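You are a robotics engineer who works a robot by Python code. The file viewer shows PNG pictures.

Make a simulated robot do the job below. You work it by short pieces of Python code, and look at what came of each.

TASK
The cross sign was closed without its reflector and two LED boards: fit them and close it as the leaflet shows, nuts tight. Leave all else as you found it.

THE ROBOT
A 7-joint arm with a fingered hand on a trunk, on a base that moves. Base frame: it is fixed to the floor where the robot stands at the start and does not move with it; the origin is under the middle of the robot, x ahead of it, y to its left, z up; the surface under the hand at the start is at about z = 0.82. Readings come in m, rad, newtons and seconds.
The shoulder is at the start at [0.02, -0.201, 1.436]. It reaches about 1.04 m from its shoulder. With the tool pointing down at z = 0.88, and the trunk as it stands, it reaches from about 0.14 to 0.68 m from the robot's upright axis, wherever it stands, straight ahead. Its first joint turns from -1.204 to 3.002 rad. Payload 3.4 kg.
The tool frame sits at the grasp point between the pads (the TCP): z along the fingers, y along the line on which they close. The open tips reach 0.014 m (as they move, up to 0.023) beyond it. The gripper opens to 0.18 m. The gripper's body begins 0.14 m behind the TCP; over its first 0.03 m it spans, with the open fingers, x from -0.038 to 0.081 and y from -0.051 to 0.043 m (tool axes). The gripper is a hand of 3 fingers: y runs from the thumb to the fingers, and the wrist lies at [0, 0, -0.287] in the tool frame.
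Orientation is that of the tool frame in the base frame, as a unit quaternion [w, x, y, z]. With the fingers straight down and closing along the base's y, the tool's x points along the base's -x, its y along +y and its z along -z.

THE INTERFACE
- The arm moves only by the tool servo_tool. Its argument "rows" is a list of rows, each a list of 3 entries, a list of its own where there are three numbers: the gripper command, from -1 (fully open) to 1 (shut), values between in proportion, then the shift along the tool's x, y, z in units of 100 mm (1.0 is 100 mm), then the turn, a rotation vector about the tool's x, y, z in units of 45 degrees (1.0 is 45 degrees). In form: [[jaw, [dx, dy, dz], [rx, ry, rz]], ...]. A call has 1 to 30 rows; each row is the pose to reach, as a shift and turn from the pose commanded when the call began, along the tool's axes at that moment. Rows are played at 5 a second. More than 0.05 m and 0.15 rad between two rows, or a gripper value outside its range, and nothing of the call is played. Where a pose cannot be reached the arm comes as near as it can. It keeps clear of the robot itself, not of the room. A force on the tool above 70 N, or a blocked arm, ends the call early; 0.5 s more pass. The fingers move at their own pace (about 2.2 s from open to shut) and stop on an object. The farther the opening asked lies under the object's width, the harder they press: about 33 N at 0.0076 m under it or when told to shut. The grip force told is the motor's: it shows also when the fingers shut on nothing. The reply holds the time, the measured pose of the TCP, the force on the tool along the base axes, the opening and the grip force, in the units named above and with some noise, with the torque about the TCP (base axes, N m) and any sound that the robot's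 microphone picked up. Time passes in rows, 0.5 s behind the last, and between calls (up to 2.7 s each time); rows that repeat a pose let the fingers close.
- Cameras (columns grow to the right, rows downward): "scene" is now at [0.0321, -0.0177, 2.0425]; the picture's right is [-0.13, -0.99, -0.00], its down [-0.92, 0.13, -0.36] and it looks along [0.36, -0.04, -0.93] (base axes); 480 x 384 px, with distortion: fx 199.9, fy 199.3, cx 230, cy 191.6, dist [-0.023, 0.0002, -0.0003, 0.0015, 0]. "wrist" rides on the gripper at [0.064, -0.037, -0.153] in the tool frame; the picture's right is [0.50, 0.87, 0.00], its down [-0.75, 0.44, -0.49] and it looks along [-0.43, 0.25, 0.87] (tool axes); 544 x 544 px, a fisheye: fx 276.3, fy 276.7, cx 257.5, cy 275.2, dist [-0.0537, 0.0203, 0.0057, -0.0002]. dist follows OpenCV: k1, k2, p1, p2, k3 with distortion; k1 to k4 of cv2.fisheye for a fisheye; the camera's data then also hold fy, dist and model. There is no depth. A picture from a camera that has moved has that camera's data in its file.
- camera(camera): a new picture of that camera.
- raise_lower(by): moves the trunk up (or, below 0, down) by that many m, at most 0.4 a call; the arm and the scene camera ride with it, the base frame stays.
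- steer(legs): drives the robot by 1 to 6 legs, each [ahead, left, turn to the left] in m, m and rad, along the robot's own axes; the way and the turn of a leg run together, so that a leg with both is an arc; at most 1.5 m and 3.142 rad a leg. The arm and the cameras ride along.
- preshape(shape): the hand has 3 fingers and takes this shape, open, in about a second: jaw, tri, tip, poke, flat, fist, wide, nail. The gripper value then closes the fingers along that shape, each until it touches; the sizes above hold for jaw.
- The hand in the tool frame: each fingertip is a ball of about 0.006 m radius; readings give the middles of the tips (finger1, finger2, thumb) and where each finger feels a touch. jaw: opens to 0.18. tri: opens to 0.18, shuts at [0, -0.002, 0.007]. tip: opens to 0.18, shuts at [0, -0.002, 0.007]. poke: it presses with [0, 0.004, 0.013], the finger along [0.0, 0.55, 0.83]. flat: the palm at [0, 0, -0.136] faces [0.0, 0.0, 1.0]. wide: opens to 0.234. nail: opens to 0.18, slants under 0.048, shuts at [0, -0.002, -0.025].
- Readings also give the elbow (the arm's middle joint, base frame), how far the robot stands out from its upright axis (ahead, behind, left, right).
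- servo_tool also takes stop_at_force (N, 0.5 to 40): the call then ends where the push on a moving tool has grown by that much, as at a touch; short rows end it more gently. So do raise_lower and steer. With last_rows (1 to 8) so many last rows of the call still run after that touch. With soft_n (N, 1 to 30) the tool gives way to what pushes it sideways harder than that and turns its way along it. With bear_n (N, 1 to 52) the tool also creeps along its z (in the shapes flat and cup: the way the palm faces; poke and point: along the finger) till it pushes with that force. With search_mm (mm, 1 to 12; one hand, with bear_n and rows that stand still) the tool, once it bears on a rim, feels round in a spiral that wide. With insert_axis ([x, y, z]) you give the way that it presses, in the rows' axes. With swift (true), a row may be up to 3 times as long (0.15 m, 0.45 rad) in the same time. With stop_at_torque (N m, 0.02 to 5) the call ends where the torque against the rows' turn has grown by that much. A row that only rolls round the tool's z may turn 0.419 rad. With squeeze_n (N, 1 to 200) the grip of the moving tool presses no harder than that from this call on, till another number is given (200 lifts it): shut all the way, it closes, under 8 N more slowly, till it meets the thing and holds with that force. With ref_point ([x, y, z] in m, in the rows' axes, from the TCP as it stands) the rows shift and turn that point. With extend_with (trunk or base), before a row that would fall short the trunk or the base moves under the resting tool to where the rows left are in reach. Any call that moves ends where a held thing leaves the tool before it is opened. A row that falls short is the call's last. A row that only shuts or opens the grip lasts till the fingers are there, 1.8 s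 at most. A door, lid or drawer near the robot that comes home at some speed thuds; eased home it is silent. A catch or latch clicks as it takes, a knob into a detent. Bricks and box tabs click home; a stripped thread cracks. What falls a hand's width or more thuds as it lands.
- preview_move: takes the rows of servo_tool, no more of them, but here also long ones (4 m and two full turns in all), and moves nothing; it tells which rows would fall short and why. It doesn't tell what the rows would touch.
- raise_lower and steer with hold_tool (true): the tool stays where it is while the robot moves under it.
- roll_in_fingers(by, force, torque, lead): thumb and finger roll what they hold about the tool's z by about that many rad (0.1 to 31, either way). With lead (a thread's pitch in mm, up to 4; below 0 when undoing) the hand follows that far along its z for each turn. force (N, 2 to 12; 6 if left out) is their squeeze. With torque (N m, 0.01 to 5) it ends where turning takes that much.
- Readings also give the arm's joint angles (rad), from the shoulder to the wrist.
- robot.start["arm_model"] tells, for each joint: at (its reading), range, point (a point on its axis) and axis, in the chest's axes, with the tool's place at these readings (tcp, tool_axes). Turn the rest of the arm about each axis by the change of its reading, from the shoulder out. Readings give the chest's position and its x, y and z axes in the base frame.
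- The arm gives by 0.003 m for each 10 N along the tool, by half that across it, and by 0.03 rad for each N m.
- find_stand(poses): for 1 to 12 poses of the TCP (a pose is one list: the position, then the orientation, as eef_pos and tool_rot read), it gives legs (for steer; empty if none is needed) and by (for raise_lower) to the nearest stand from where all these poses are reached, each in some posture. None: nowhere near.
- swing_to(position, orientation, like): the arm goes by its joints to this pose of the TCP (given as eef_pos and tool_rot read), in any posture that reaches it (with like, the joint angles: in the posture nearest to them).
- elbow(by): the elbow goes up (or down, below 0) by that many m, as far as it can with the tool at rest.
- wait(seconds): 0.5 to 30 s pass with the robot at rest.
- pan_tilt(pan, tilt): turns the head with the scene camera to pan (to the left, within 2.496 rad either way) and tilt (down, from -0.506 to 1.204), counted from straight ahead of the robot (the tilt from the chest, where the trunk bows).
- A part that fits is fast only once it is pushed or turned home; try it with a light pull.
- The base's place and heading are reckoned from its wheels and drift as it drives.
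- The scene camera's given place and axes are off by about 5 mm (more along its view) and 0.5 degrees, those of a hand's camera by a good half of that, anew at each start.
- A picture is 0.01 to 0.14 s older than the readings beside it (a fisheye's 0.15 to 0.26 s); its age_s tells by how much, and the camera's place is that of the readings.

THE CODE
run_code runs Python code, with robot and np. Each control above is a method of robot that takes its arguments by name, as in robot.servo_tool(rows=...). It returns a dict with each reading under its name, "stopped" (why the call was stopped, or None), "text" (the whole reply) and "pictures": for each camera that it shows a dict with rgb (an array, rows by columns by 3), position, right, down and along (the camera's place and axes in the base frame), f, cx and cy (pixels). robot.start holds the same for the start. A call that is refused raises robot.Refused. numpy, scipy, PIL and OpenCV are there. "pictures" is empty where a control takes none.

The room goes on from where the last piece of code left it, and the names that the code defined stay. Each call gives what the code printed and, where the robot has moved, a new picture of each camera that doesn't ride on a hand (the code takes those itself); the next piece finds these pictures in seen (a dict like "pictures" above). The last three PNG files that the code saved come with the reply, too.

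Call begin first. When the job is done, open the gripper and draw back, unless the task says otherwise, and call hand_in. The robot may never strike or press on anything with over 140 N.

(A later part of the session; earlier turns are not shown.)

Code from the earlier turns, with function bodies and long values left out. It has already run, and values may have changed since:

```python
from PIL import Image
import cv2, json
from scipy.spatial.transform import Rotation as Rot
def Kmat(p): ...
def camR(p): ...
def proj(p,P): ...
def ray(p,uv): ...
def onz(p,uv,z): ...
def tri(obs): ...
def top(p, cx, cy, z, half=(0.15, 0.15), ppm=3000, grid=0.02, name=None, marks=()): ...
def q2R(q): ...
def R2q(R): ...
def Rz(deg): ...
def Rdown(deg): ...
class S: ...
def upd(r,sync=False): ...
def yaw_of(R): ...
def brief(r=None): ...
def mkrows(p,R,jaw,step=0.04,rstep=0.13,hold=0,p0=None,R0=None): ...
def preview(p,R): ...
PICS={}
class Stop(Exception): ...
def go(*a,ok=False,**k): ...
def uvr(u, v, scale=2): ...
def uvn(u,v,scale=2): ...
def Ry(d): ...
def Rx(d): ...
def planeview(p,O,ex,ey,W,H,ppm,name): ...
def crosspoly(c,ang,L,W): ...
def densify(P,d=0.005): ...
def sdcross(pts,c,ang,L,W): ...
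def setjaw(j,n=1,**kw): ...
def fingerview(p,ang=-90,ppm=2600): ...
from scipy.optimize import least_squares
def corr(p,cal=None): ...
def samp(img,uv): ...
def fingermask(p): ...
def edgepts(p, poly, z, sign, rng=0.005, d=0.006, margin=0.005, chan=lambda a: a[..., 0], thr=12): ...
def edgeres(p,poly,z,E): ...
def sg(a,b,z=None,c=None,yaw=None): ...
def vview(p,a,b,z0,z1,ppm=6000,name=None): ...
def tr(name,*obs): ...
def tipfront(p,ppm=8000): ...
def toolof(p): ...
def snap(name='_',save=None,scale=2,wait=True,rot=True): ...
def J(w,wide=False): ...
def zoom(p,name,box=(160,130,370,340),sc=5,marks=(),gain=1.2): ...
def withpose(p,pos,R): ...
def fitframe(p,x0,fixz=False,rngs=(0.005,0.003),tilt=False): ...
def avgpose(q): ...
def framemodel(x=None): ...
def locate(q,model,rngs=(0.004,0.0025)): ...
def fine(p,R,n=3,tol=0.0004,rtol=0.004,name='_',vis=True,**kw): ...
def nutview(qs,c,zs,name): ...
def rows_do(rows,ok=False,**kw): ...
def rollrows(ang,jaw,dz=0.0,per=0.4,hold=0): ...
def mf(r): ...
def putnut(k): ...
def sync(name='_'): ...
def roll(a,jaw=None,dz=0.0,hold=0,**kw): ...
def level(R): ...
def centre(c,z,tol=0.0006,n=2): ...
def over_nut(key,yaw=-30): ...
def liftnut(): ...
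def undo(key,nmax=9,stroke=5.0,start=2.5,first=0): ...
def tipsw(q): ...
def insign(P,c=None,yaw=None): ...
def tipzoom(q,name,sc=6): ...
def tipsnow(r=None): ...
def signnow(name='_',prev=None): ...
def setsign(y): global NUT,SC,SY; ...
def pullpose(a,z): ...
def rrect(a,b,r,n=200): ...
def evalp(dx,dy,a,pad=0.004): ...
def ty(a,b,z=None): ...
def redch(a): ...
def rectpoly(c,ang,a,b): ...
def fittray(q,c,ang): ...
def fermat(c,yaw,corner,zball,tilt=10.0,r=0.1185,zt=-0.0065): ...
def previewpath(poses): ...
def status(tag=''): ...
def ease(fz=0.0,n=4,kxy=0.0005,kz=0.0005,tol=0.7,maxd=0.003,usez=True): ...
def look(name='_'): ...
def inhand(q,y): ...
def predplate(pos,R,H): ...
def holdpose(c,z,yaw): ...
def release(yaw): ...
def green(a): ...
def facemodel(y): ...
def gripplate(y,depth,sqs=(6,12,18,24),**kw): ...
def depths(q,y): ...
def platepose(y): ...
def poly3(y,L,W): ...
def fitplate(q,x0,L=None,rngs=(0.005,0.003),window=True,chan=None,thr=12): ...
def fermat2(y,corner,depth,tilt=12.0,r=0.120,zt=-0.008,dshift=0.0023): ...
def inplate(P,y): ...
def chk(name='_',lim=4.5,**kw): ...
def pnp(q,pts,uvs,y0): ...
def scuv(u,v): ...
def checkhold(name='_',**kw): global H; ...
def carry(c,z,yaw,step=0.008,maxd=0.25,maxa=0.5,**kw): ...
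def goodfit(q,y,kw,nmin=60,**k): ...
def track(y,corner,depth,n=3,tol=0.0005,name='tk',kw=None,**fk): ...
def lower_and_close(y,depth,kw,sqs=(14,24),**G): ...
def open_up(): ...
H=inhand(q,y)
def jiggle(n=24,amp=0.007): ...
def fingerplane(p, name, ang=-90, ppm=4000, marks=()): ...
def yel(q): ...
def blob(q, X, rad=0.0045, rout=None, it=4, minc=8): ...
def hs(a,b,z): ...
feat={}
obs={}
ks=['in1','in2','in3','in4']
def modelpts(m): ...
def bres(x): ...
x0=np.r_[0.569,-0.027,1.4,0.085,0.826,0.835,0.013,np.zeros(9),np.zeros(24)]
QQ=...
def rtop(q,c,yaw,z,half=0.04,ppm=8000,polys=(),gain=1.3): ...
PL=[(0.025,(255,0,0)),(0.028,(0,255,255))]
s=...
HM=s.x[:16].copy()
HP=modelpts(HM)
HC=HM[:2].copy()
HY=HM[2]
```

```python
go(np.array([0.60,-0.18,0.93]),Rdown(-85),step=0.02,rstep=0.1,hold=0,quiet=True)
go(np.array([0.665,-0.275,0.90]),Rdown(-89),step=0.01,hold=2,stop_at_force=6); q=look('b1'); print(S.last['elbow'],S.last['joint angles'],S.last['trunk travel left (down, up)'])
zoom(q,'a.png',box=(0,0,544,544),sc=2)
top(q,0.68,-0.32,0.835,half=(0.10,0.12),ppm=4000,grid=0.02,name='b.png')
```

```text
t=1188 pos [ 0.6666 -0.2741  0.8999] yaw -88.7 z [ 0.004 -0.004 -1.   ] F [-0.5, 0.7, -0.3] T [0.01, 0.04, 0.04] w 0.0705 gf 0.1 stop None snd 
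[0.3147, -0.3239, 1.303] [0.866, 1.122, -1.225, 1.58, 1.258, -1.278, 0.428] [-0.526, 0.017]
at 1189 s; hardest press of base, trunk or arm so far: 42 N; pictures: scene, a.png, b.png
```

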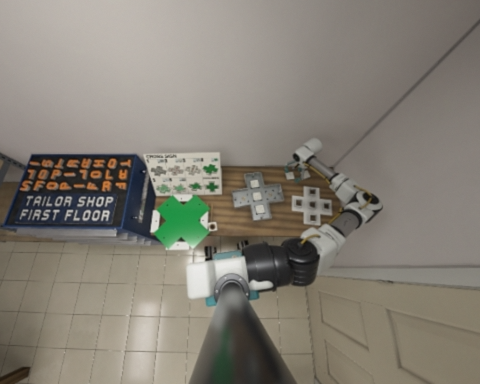

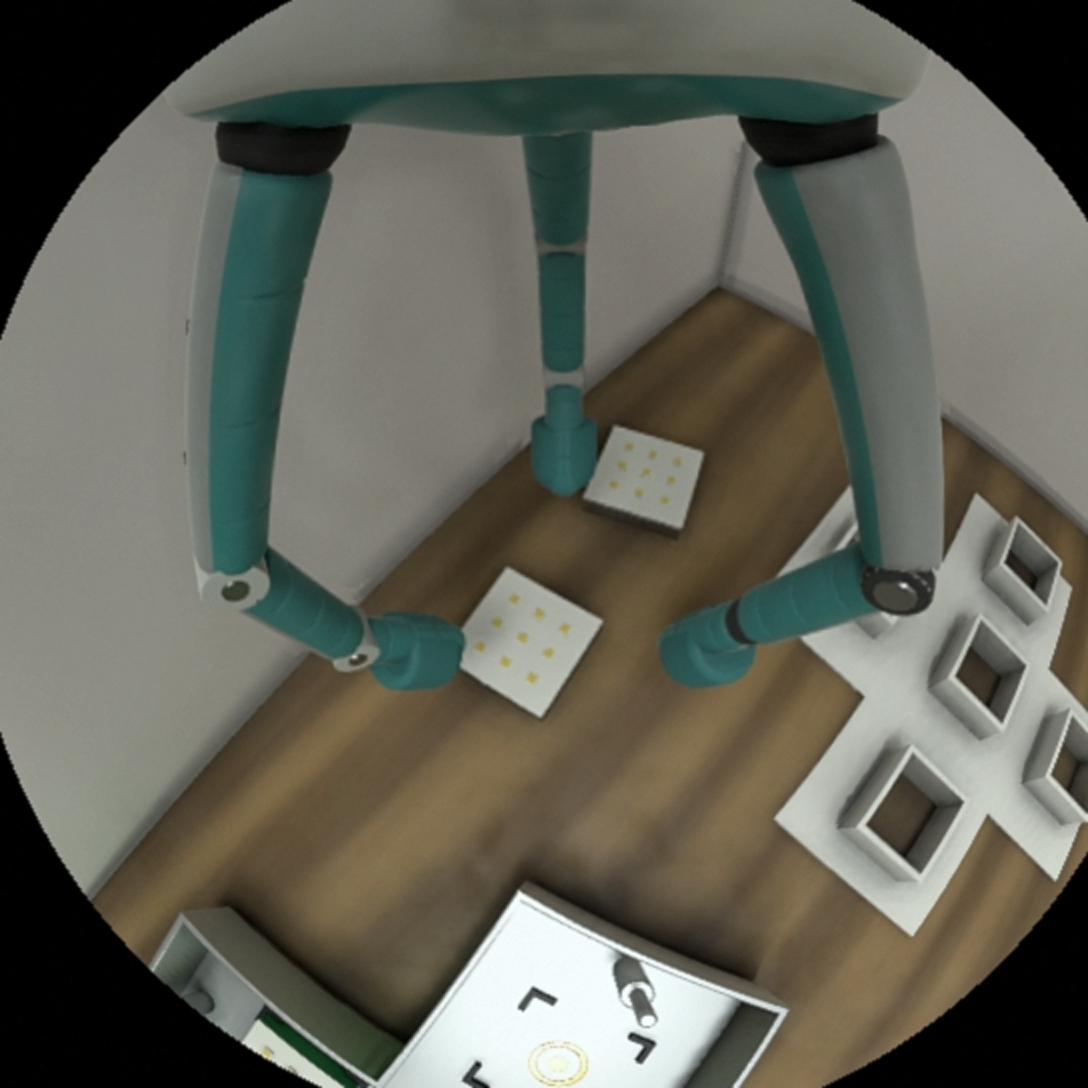

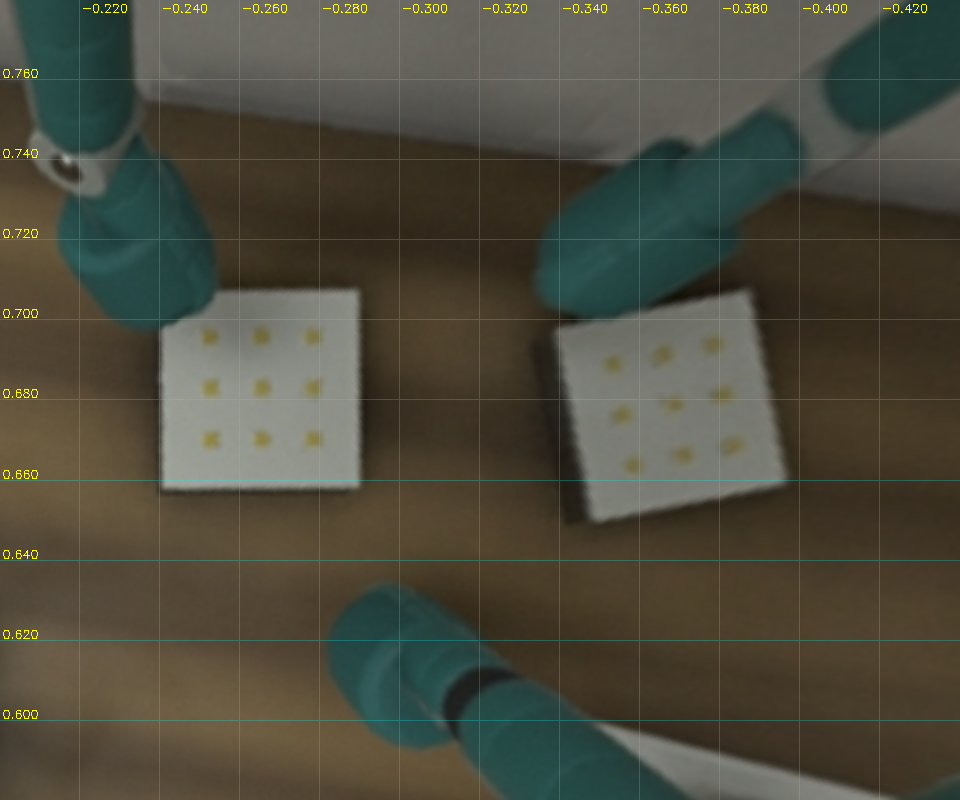

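```python
LEDS=np.array([(0.013*i,0.013*j,0) for i in (-1,0,1) for j in (-1,0,1)])
def fitboard(q,y,zsig=0.0007,ssig=0.003,nmin=6):
    y=np.r_[y,0,0][:6].astype(float); y0=y.copy(); fm=fingermask(q)
    for it in range(2):
        c,Rp=platepose(y); P=c+LEDS@Rp.T; idx=[];U=[]
        for i,X in enumerate(P):
            u=blob(q,X,0.005)
            if u is not None and np.linalg.norm(u-proj(q,X)[0])<8 and samp(fm,u[None]).max()==0: idx.append(i);U.append(u)
        if len(idx)<nmin: raise Stop('few LEDs %d'%len(idx))
        def g(y):
            c,Rp=platepose(y); return np.r_[((proj(q,c+LEDS[idx]@Rp.T)-U)/0.12).ravel(),(y[2]-y0[2])/zsig,(y[4:]-y0[4:])/ssig]
        s=least_squares(g,y,x_scale=[1e-3]*3+[0.3,0.005,0.005],loss='soft_l1',f_scale=2); y=s.x
    e=np.sqrt(np.mean((s.fun[:-3]*0.12)**2))
    if e>0.4: raise Stop('bad board fit %.2f'%e)
    return y,round(e,2),len(idx)
BA=fitboard(q,[0.6827,-0.2655,0.835,0.3]); BB=fitboard(q,[0.6785,-0.368,0.835,11]); print(BA,BB)
def boardgrip(y,k,z,off=0.003):
    R=Rdown(y[3]+90*k); return np.r_[y[:2],z]-R[:,1]*off,R
p,R=boardgrip(BA[0],-1,0.868)
setjaw(J(0.074),3)
go(p,R,step=0.005,stop_at_force=4,hold=2); q=look('b2'); BA=fitboard(q,BA[0],zsig=0.003); print(BA)
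p,R=boardgrip(BA[0],-1,0.868); print(p-q['eef'],yaw_of(R)-yaw_of(q['R']))
print(inplate(tipsw(q),BA[0]))
zoom(q,'a.png',box=(140,100,400,360),sc=4)
```

```text
(array([ 0.68338475, -0.26587329,  0.83316779,  0.24969954, -0.00049007,  0.00076334]), np.float64(0.06), 9) (array([ 0.67905335, -0.36952778,  0.83351897, 11.26435727, -0.00008858,  0.00174345]), np.float64(0.07), 9)
t=1192 pos [ 0.6816 -0.2667  0.8684] yaw -89.7 z [ 0.    -0.003 -1.   ] F [-0.3, 0.2, -0.4] T [0.03, -0.01, -0.01] w 0.0739 gf 0.1 stop None snd 
(array([ 0.68297986, -0.26748008,  0.83249076,  0.32630463, -0.0005835 ,  0.00096653]), np.float64(0.02), 9)
[-0.00188884 -0.00177272 -0.00057091] -0.04267036041304095
[[ 21.   39.9  28.7]
 [ 19.3 -35.   29.6]
 [-44.2   1.7  29.4]]
at 1192 s; hardest press of base, trunk or arm so far: 42 N; pictures: scene, a.png
```

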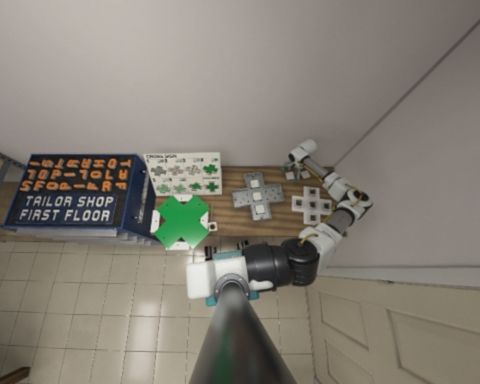

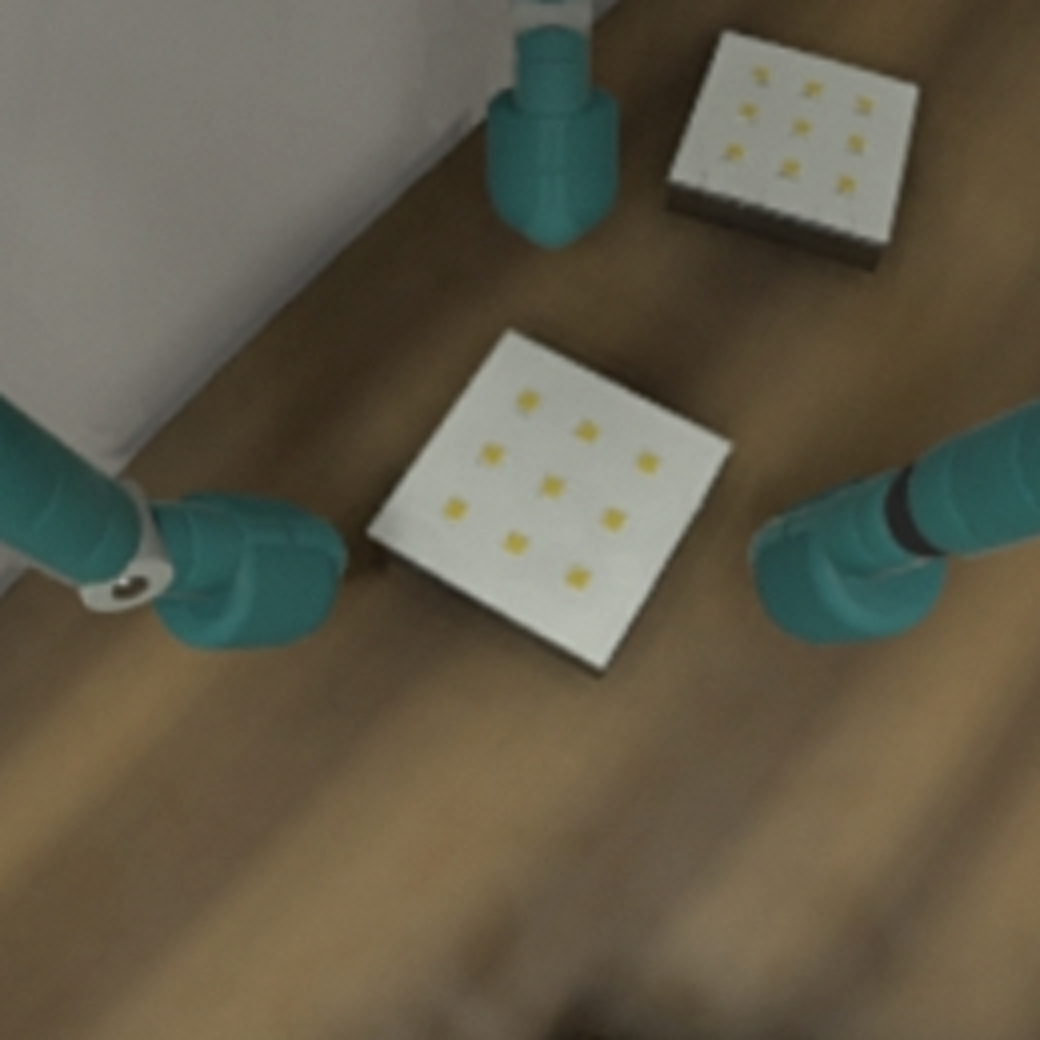

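```python
def servo_board(y,k,dz,n=2,off=0.003,tol=0.0004,name='bs'):
    # TCP dz above the LED plane
    for i in range(n+1):
        q=look(name); f=fitboard(q,y,zsig=0.002); y=f[0]; p,R=boardgrip(y,k,y[2]+dz,off); e=p-q['eef']; er=Rot.from_matrix(R@q['R'].T).as_rotvec()
        if np.linalg.norm(e[:2])<tol or i==n: break
        assert np.linalg.norm(e)<0.012 and np.linalg.norm(er)<0.06,(e,er)
        go(S.cp+e*0.9,Rot.from_rotvec([0,0,er[2]]).as_matrix()@S.cR,step=0.002,stop_at_force=3,hold=1,quiet=True)
    print('servo',i,np.round(e*1000,2),np.round(er*1000,1),np.round(y,4),f[1:],inplate(tipsw(q),y).tolist()); return q,y
go(S.cp+[-0.0018,-0.0017,-0.014],step=0.004,stop_at_force=3,hold=1)
q,y=servo_board(BA[0],-1,0.021)
r=go(S.cp+[0,0,-0.022],step=0.0015,stop_at_force=2,ok=True,hold=1); print(r['stopped'],r.get('touch'))
q=look('b3'); f=fitboard(q,y,zsig=0.002); print(f,q['eef'],inplate(tipsw(q),f[0]).tolist())
zoom(q,'a.png',box=(140,100,400,360),sc=4)
```

```text
t=1194 pos [ 0.6791 -0.2673  0.8568] yaw -89.7 z [ 0.    -0.003 -1.   ] F [0.5, -0.2, -0.1] T [0.01, -0.02, 0.0] w 0.0739 gf 0.0 stop None snd 
servo 0 [ 0.3  -0.02 -2.41] [ 2.7  0.7 -1.9] [ 0.6831 -0.2673  0.8335  0.2413 -0.0008  0.0011] (np.float64(0.04), 9) [[18.7, 38.2, 16.0], [17.2, -36.7, 17.0], [-46.4, -0.1, 16.7]]
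t=1199 pos [ 0.6812 -0.2663  0.8349] yaw -89.7 z [ 0.001 -0.001 -1.   ] F [0.2, -0.4, -0.2] T [-0.01, 0.01, 0.03] w 0.074 gf 0.0 stop stopped in row 16: the force on the tool changed by as much as was asked; the commanded pose now lies on the row's line, as far along as the tool got snd 
stopped in row 16: the force on the tool changed by as much as was asked; the commanded pose now lies on the row's line, as far along as the tool got None
(array([ 0.68447588, -0.2672351 ,  0.83339403,  0.34910354, -0.00128618,  0.00126219]), np.float64(0.02), 9) [ 0.68162266 -0.26621768  0.83497772] [[19.3, 39.1, -5.8], [17.8, -37.4, -5.7], [-45.9, 1.0, -5.1]]
at 1199 s; hardest press of base, trunk or arm so far: 42 N; pictures: scene, a.png
```

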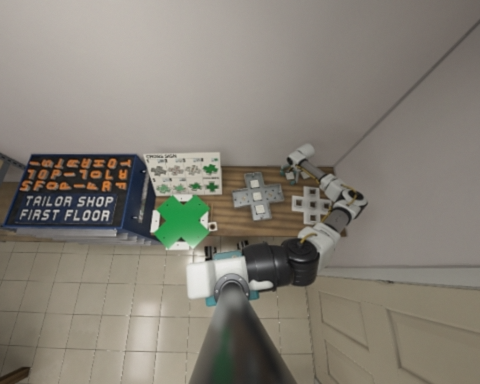

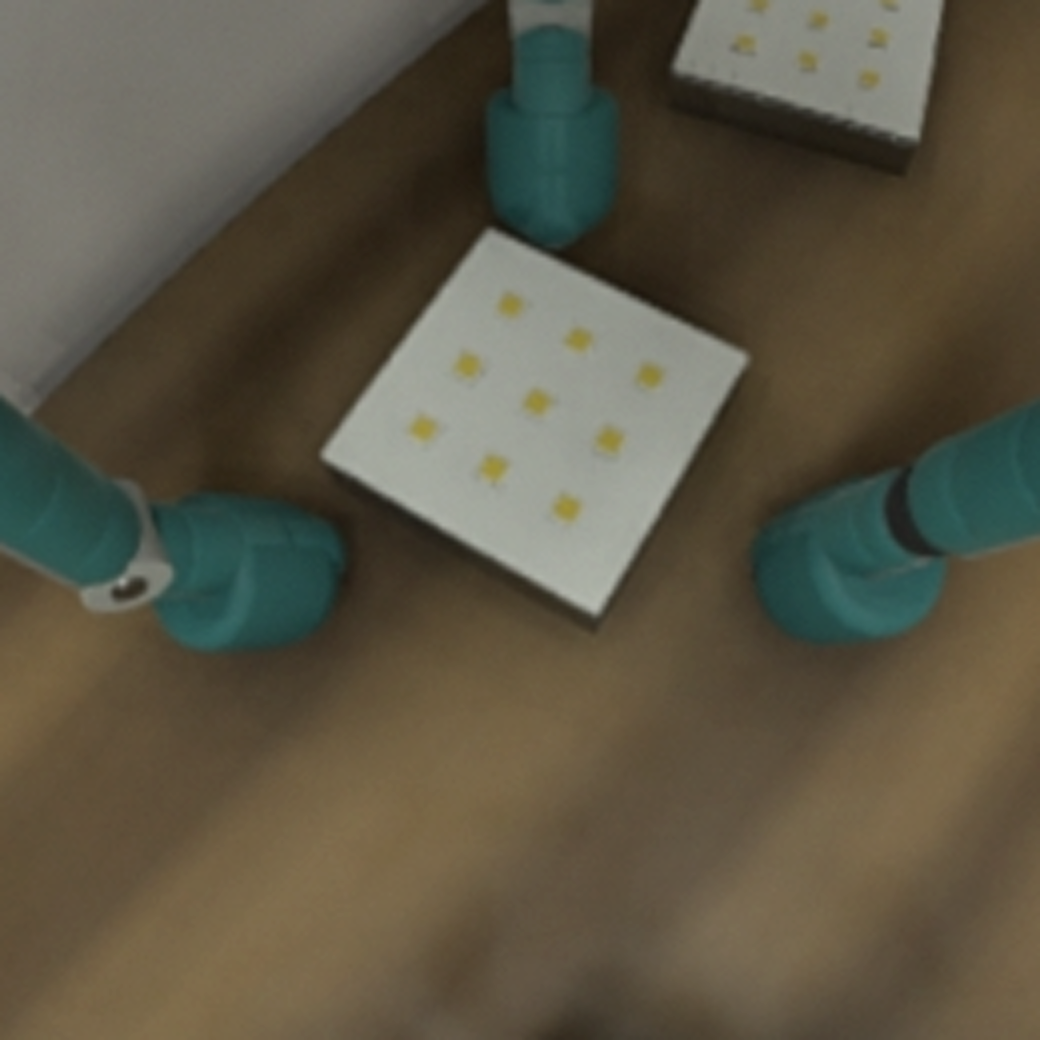

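```python
go(S.cp+[-0.001,-0.0009,0.0018],step=0.001,hold=2)
r=setjaw(1,15,squeeze_n=5); status('closed')
q=look('b4'); f=fitboard(q,f[0],zsig=0.002); print(f,q['eef'],inplate(tipsw(q),f[0]).tolist())
zoom(q,'a.png',box=(140,100,400,360),sc=4)
```

```text
t=1200 pos [ 0.6802 -0.2672  0.8374] yaw -89.7 z [ 0.    -0.003 -1.   ] F [-0.4, 0.2, -0.2] T [-0.02, -0.02, 0.02] w 0.0743 gf 0.0 stop None snd 
closed w 0.0459 gf 5.2 F [-0.09  0.06 -0.03] T [0.0, -0.01, 0.02] 
    tips [[0.0293, 0.0154, 0.0064], [-0.03, 0.0164, 0.0072], [-0.0003, -0.0229, 0.0072]] 
    touch [[0.0246, 0.0166, 0.0066], [-0.0252, 0.0158, 0.0071], [0.0005, -0.0189, 0.0073]]
(array([ 0.68685028, -0.26671158,  0.83321475,  0.29515125, -0.00278611,  0.0005771 ]), np.float64(0.05), 9) [ 0.68023004 -0.2668061   0.83682801] [[8.7, 29.3, -2.8], [9.9, -30.0, -3.5], [-29.5, -0.4, -3.7]]
at 1205 s; hardest press of base, trunk or arm so far: 42 N; pictures: scene, a.png
```

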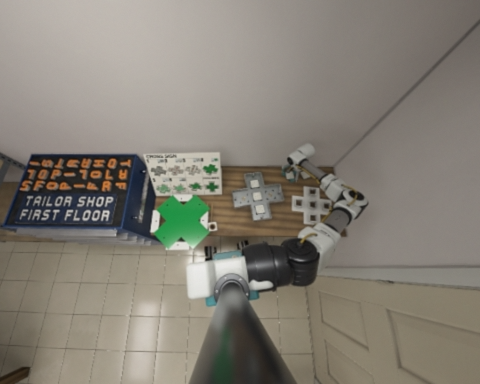

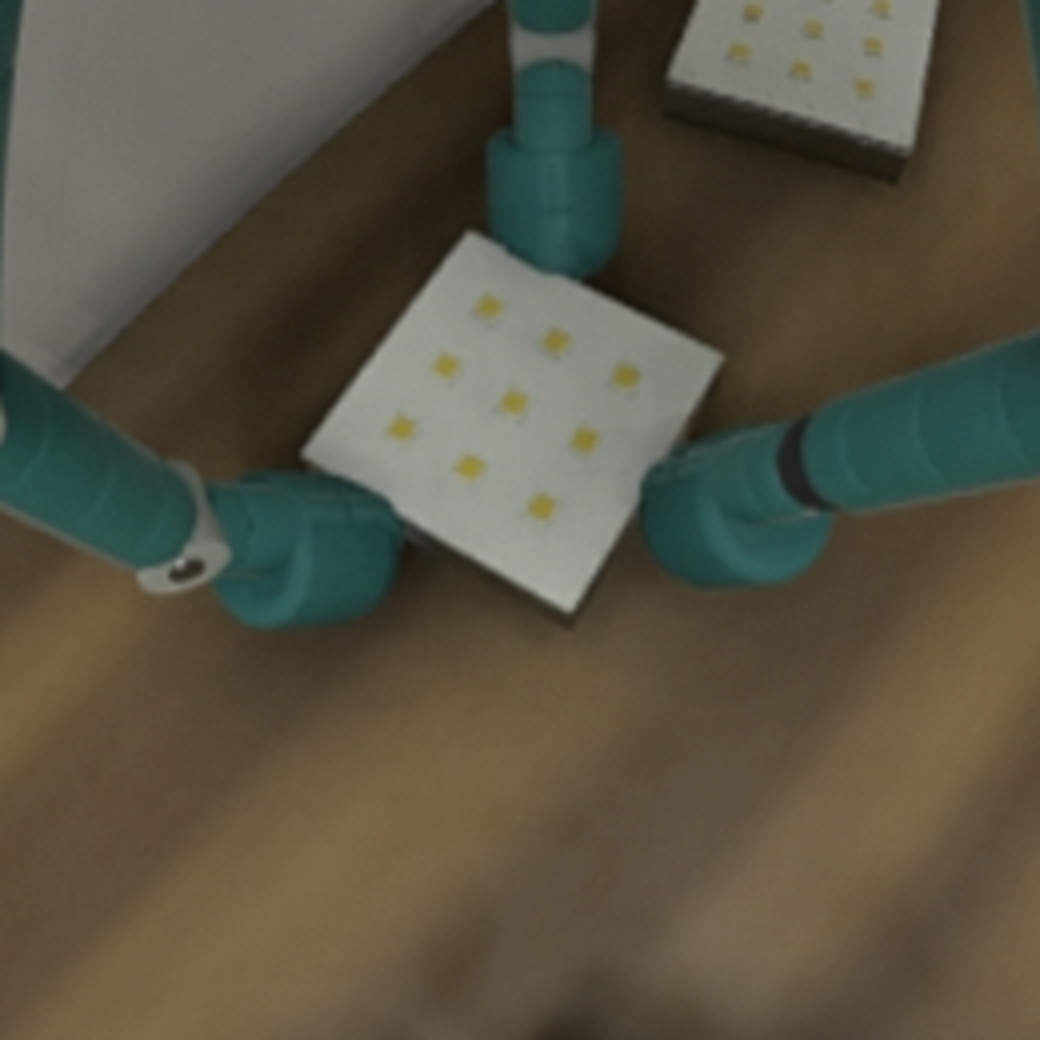

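```python
def chkb(name='cb',zsig=0.001):
    global H
    q=look(name); f=fitboard(q,predplate(q['eef'],q['R'],H),zsig=zsig,ssig=0.01); H2=inhand(q,f[0])
    dp=(H2[0]-H[0])*1000; dr=Rot.from_matrix(H[1].T@H2[1]).as_rotvec()*1000
    print('board',np.round(f[0],4),f[1:],'slip',np.round(dp,2),np.round(dr,1),'w',S.last['width'],'F',mf(S.last),inplate(tipsw(q),f[0]).tolist())
    if np.linalg.norm(dp)>4 or np.linalg.norm(dr)>80: raise Stop('slipped')
    H=H2; return q,f[0]
y=f[0].copy(); y[4:]=0; H=inhand(q,y)
go(S.cp+[-0.002,0,0.012],step=0.003,hold=1); q,y=chkb()
go(S.cp+[-0.02,0.005,0.075],step=0.008,hold=1); q,y=chkb()
```

```text
t=1206 pos [ 0.6776 -0.2696  0.8488] yaw -89.7 z [ 0.    -0.003 -1.   ] F [-0.3, 0.1, -0.8] T [-0.03, 0.0, -0.03] w 0.0459 gf 5.4 stop None snd 
board [ 0.6833 -0.2682  0.8451  0.0702 -0.0128 -0.0053] (np.float64(0.03), 9) slip [-0.01  0.04  0.01] [-4.  11.4 -3.1] w 0.0459 F [ 0.   -0.17 -0.84] [[8.6, 29.3, -2.6], [9.9, -30.0, -3.5], [-29.5, -0.5, -4.0]]
t=1209 pos [ 0.6566 -0.2624  0.9225] yaw -89.7 z [ 0.003 -0.003 -1.   ] F [-0.4, -0.2, -0.7] T [0.02, 0.0, 0.01] w 0.0458 gf 4.9 stop None snd 
board [ 0.6636 -0.262   0.9193  0.0588 -0.0151 -0.0075] (np.float64(0.02), 9) slip [ 0.04 -0.    0.  ] [-1.9  3.1  0.3] w 0.0458 F [ 0.18 -0.04 -0.69] [[8.6, 29.3, -2.5], [10.0, -30.0, -3.5], [-29.5, -0.5, -4.0]]
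at 1210 s; hardest press of base, trunk or arm so far: 42 N; pictures: scene
```

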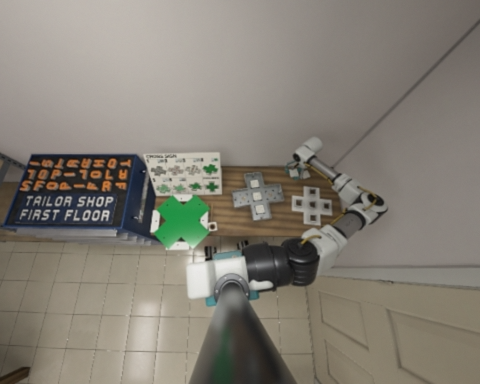

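```python
def lochouse(q,skip=()):
    fm=fingermask(q); pp=q
    for it in range(2):
        N=[];U=[]
        for n,X in HP.items():
            if n in skip or n[0] in skip: continue
            u0=proj(pp,X)[0]
            if u0.min()<10 or u0.max()>533: continue
            u=blob(pp,X,0.0058 if 'ring' in n else 0.005)
            if u is not None and np.linalg.norm(u-u0)<(5 if it==0 else 1.0) and samp(fm,u[None]).max()==0: N.append(X);U.append(u)
        if len(N)<5: raise Stop('few house features %d'%len(N))
        mk=lambda d:withpose(q,q['eef']+d[:3],Rot.from_rotvec(d[3:]).as_matrix()@q['R'])
        s=least_squares(lambda d:np.r_[((proj(mk(d),np.array(N))-U)/0.15).ravel(),d[:3]/0.0015,d[3:]/[0.002,0.002,0.004]],np.zeros(6),x_scale=[1e-3]*6,loss='cauchy',f_scale=2)
        pp=mk(s.x)
    pp['fit']=(np.round(s.x*1000,1).tolist(),round(float(np.median(np.abs(s.fun[:-6]))*0.15),2),len(N)); return pp
def seatview(seat,name='sv'):
    q=look(name); pp=lochouse(q,skip=(seat,)); y0=predplate(pp['eef'],pp['R'],H); f=fitboard(pp,y0,zsig=0.0003,ssig=0.002); y=f[0]
    e=HP[seat][:2]-y[:2]; ey=(HY-y[3]+45)%90-45
    print(pp['fit'],'board',np.round(y,4),f[1:],'slip',np.round((y-y0)[:3]*1000,2),'err mm',np.round(e*1000,2),'deg',round(ey,2),'above seat',round((y[2]-HM[5])*1000,1),'F',mf(S.last))
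    return pp,y,e,ey
def seatservo(seat,dz=0,n=3,tol=0.0003):
    for i in range(n+1):
        pp,y,e,ey=seatview(seat)
        if (np.linalg.norm(e)<tol and abs(ey)<0.3) or i==n: break
        assert np.linalg.norm(e)<0.008 and abs(ey)<4
        go(S.cp+np.r_[e*0.85,0],Rz(ey*0.9)@S.cR,step=0.002,stop_at_force=2.5,hold=1,quiet=True)
    return pp,y
q=PICS['cb']; y=predplate(q['eef'],q['R'],H); Rb=q['R'].T@Rz(y[3]); yy=np.r_[y[:4],0,0]; H=inhand(q,yy)
go(np.array([0.60,-0.10,0.925]),Rdown(-45),step=0.012,rstep=0.06,hold=0,quiet=True)
p,R=holdpose(HP['ringL'],0.915,HY+90); print(p,yaw_of(R),R[:,2])
go(p,R,step=0.012,rstep=0.06,hold=2)
pp,y=seatservo('ringL',n=1)
zoom(pp,'a.png',box=(100,60,440,400),sc=3)
```

```text
[0.56707248 0.05249647 0.91862787] 1.69322150024523 [ 0.00283769  0.00138026 -0.99999502]
t=1217 pos [0.5644 0.0523 0.9168] yaw 1.7 z [ 0.002  0.002 -1.   ] F [0.1, 0.1, -0.9] T [-0.02, -0.02, 0.01] w 0.0458 gf 5.0 stop None snd 
([0.3, -0.2, 0.3, 0.4, 0.3, -0.8], 0.02, 19) board [ 0.5649  0.0597  0.9137 91.4505 -0.0004  0.0003] (np.float64(0.06), 9) slip [ 0.01  0.19 -0.03] err mm [ 1.91 -0.56] deg -0.05 above seat 75.0 F [-0.21 -0.34 -0.71]
([-0.8, -1.0, -0.3, 0.2, 0.6, -1.2], 0.02, 19) board [ 0.5668  0.059   0.9139 91.457  -0.0008  0.0003] (np.float64(0.06), 9) slip [ 0.01  0.2  -0.06] err mm [-0.03  0.18] deg -0.06 above seat 75.1 F [ 0.43  0.   -0.3 ]
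at 1219 s; hardest press of base, trunk or arm so far: 42 N; pictures: scene, a.png
```

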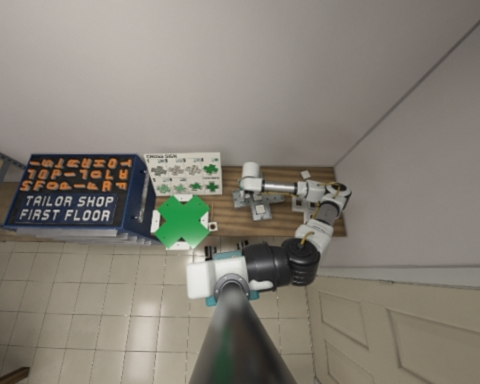

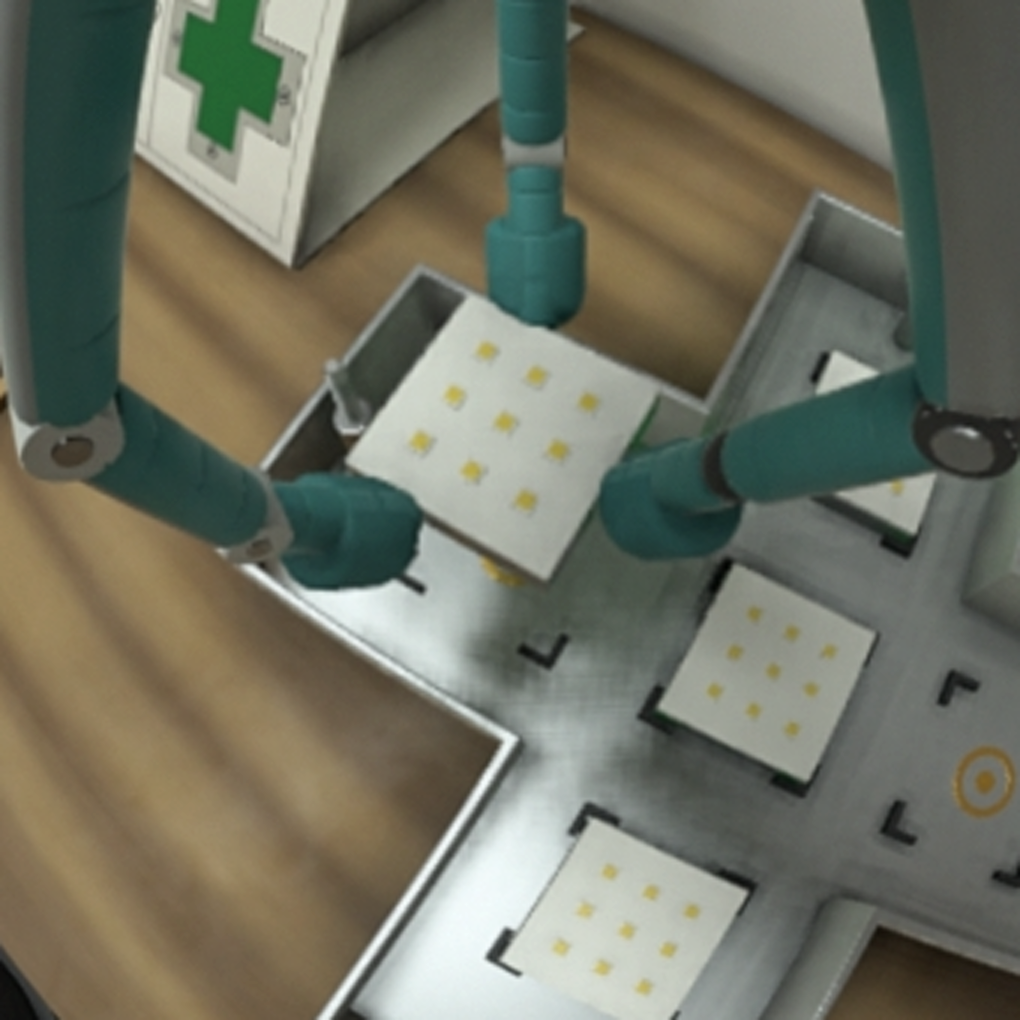

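```python
go(S.cp+[0,0,-0.045],step=0.005,stop_at_force=2.5,hold=1)
pp,y=seatservo('ringL',n=1,tol=0.0006)
go(S.cp+[0,0,-(y[2]-HM[5]-0.008)],step=0.003,stop_at_force=2.5,hold=1)
pp,y=seatservo('ringL',n=3)
zoom(pp,'a.png',box=(140,100,400,360),sc=4)
```

```text
t=1222 pos [0.5689 0.0515 0.8718] yaw 1.7 z [ 0.002  0.002 -1.   ] F [-0.8, -0.3, -1.0] T [0.0, 0.0, -0.02] w 0.0457 gf 4.8 stop None snd 
([-1.4, -0.1, 0.4, 0.5, 0.5, -1.1], 0.02, 20) board [ 0.5665  0.0588  0.8688 91.4553 -0.0001  0.0004] (np.float64(0.06), 9) slip [-0.    0.21 -0.01] err mm [0.27 0.38] deg -0.06 above seat 30.0 F [-0.07 -0.04 -0.46]
t=1224 pos [0.567  0.0522 0.8489] yaw 1.7 z [ 0.002  0.002 -1.   ] F [-0.4, 0.1, -0.3] T [-0.04, 0.0, 0.03] w 0.0465 gf 4.7 stop None snd 
([-0.5, 0.0, 0.9, -0.2, 0.3, -0.4], 0.02, 19) board [ 0.5668  0.0593  0.8463 91.3908 -0.0024  0.0013] (np.float64(0.05), 9) slip [ 0.36  0.33 -0.04] err mm [ 0.02 -0.12] deg 0.01 above seat 7.6 F [-0.04 -0.17 -0.37]
at 1225 s; hardest press of base, trunk or arm so far: 42 N; pictures: scene, a.png
```

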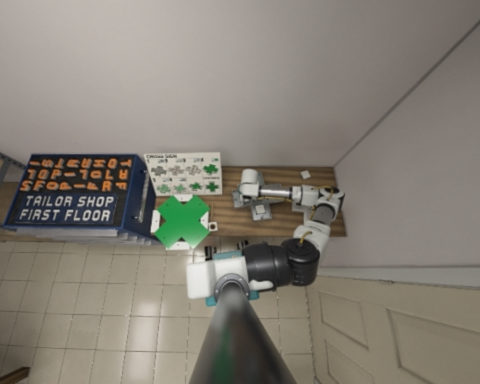

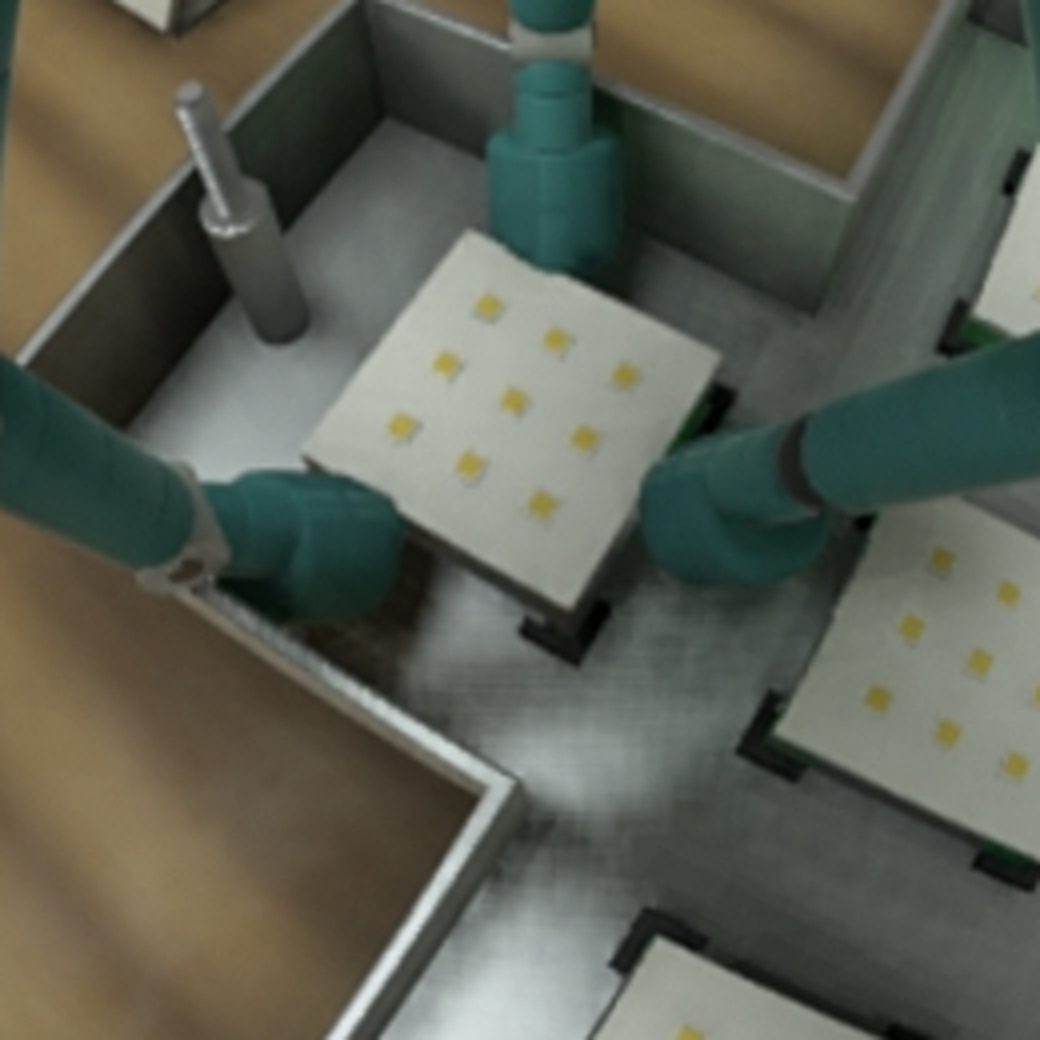

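```python
r=go(S.cp+[0,0,-0.009],step=0.001,stop_at_force=2,ok=True,hold=2); print(r.get('touch'))
pp,y,e,ey=seatview('ringL')
f=fitboard(pp,y,zsig=0.003,ssig=0.02); print(f)
zoom(pp,'a.png',box=(140,100,400,360),sc=4)
```

```text
t=1227 pos [0.5671 0.0527 0.8453] yaw 1.5 z [ 0.002  0.004 -1.   ] F [1.5, 0.1, 0.1] T [0.04, 0.02, -0.02] w 0.0465 gf 5.1 stop stopped in row 7: the force on the tool changed by as much as was asked; the commanded pose now lies on the row's line, as far along as the tool got snd 
[[0.0298, 0.0187, 0.0018], [-0.0305, 0.0176, 0.0035], [0.0003, -0.0183, 0.0064]]
([-0.1, -1.4, 1.1, -0.3, 0.4, 0.3], 0.02, 19) board [ 0.5672  0.0583  0.8428 90.7251 -0.002   0.0026] (np.float64(0.04), 9) slip [ 0.44  0.33 -0.03] err mm [-0.43  0.88] deg 0.67 above seat 4.1 F [ 0.45 -0.13  0.66]
(array([ 0.56716364,  0.05820789,  0.8429852 , 90.77871434, -0.00975714,  0.0019649 ]), np.float64(0.03), 9)
at 1227 s; hardest press of base, trunk or arm so far: 42 N; pictures: scene, a.png
```

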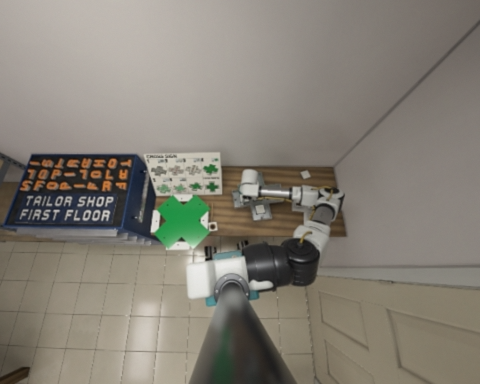

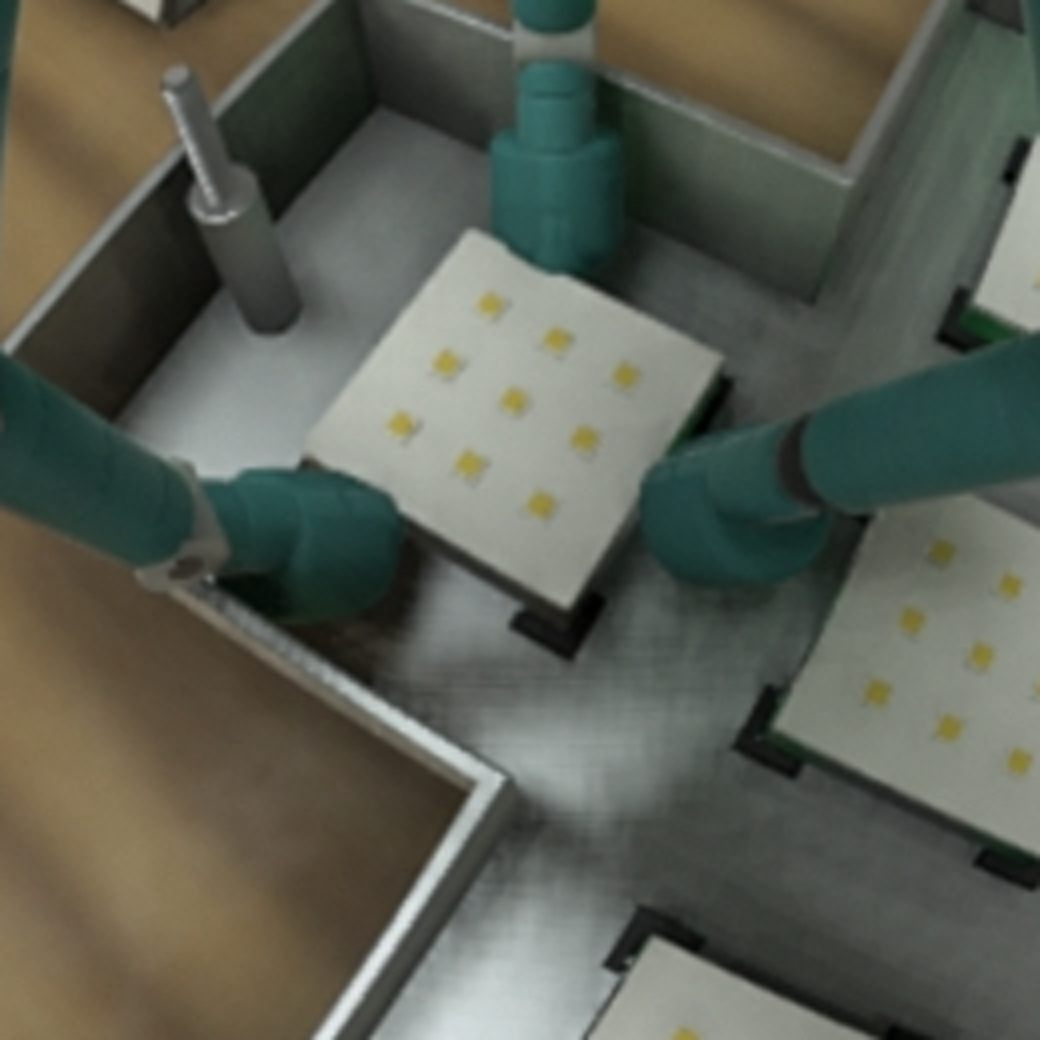

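```python
go(S.cp+[-0.0004,0.0008,0.002],Rz(0.4)@S.cR,step=0.001,hold=2)
pp,y=seatservo('ringL',n=3); print(S.last.get('touch'))
for i in range(6):
    go(S.cp+[0,0,-0.001],step=0.001,hold=2,quiet=True)
    pp,y,e,ey=seatview('ringL'); print('   ',S.last.get('touch'),S.last['width'],S.last['gripper_force'])
    if mf(S.last)[2]>2.5 or y[2]-HM[5]<0.0022 or np.linalg.norm(e)>0.0008: break
```

```text
t=1229 pos [0.5664 0.0532 0.8485] yaw 1.9 z [ 0.002 -0.004 -1.   ] F [-0.6, 0.3, -0.7] T [0.0, 0.0, 0.02] w 0.0465 gf 4.7 stop None snd 
([-0.6, -0.3, 0.3, -0.1, -0.1, 0.6], 0.02, 19) board [ 0.5665  0.06    0.8448 92.4512 -0.0009 -0.0048] (np.float64(0.05), 9) slip [ 0.06  0.48 -0.07] err mm [ 0.27 -0.81] deg -1.05 above seat 6.1 F [ 0.21 -0.22 -0.44]
([-0.7, 0.2, 0.4, 0.4, 0.3, 1.0], 0.02, 19) board [ 0.5666  0.0594  0.8451 90.8022 -0.0019 -0.0039] (np.float64(0.04), 9) slip [ 0.27  0.5  -0.03] err mm [ 0.21 -0.23] deg 0.6 above seat 6.4 F [-0.21 -0.05 -0.43]
([-1.2, 0.3, 0.9, -0.5, 0.1, 0.7], 0.02, 19) board [ 0.5667  0.0596  0.8446 91.3388 -0.0026 -0.0019] (np.float64(0.04), 9) slip [ 0.26  0.51 -0.04] err mm [ 0.09 -0.48] deg 0.06 above seat 5.9 F [ 0.12  0.17 -0.58]
([-0.2, -0.2, 0.8, -0.8, 0.2, 0.5], 0.02, 19) board [ 0.5667  0.0589  0.8453 91.3258 -0.0035 -0.0022] (np.float64(0.05), 9) slip [ 0.27  0.5  -0.04] err mm [0.09 0.29] deg 0.07 above seat 6.6 F [ 0.29 -0.47 -0.29]
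[[0.0252, 0.0157, 0.0074], [-0.0251, 0.0157, 0.0069], [0.0003, -0.0178, 0.0063]]
([-0.3, 0.6, 0.3, -0.4, 0.4, 1.4], 0.03, 19) board [ 0.5667  0.058   0.844  91.3093 -0.0027 -0.0023] (np.float64(0.04), 9) slip [ 0.28  0.51 -0.06] err mm [0.07 1.19] deg 0.09 above seat 5.3 F [ 0.01 -0.11 -0.61]
    [[0.0263, 0.0162, 0.0067], [-0.0247, 0.0162, 0.0068], [-0.0004, -0.0181, 0.0063]] 0.0465 4.9
at 1234 s; hardest press of base, trunk or arm so far: 42 N; pictures: scene
```

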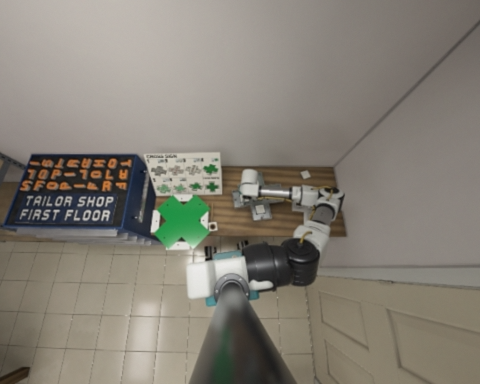

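```python
for i in range(8):
    dz=0 if np.linalg.norm(e)>0.0006 else -0.001
    go(S.cp+np.r_[e*0.7,dz],step=0.001,hold=2,quiet=True)
    pp,y,e,ey=seatview('ringL'); print('   ',S.last.get('touch'),S.last['width'],S.last['gripper_force'])
    if np.linalg.norm(mf(S.last))>3 or y[2]-HM[5]<0.0022: break
zoom(pp,'a.png',box=(140,100,400,360),sc=4)
```

```text
([-0.2, 0.4, 1.3, -0.7, 0.5, 0.9], 0.02, 19) board [ 0.567   0.0592  0.8437 91.3209 -0.0026 -0.0028] (np.float64(0.05), 9) slip [ 0.28  0.51 -0.06] err mm [-0.17 -0.08] deg 0.08 above seat 4.9 F [ 0.03  0.2  -0.12]
    [[0.0242, 0.0155, 0.0065], [-0.0253, 0.0158, 0.0069], [0.0003, -0.0188, 0.0055]] 0.0465 5.4
([-1.2, 0.2, -0.2, 0.0, 0.7, 0.0], 0.03, 19) board [ 0.567   0.0583  0.8436 91.1748 -0.0032 -0.0024] (np.float64(0.05), 9) slip [ 0.29  0.52 -0.02] err mm [-0.17  0.82] deg 0.22 above seat 4.8 F [ 0.09 -0.27 -0.33]
    [[0.0255, 0.0169, 0.0052], [-0.0251, 0.0161, 0.0072], [0.0001, -0.0173, 0.0063]] 0.0465 5.3
([-0.6, 0.4, 0.5, 0.2, 0.8, 0.8], 0.02, 19) board [ 0.5672  0.0596  0.8433 91.214  -0.0026 -0.0021] (np.float64(0.04), 9) slip [ 0.29  0.53 -0.04] err mm [-0.4 -0.4] deg 0.19 above seat 4.6 F [-0.21 -0.32 -0.39]
    [[0.026, 0.017, 0.006], [-0.0259, 0.0158, 0.0051], [0.0006, -0.0176, 0.0057]] 0.0465 4.7
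([-0.0, -0.4, -0.2, -1.0, 0.0, 0.3], 0.02, 19) board [ 0.5666  0.0591  0.8429 90.4697 -0.0061 -0.0005] (np.float64(0.04), 9) slip [0.33 0.6  0.01] err mm [0.2  0.01] deg 0.93 above seat 4.2 F [1.98 0.56 2.2 ]
    [[0.0335, 0.0209, -0.0013], [-0.0273, 0.0169, 0.0053], [-0.0004, -0.018, 0.0067]] 0.0457 5.0
at 1240 s; hardest press of base, trunk or arm so far: 42 N; pictures: scene, a.png
```

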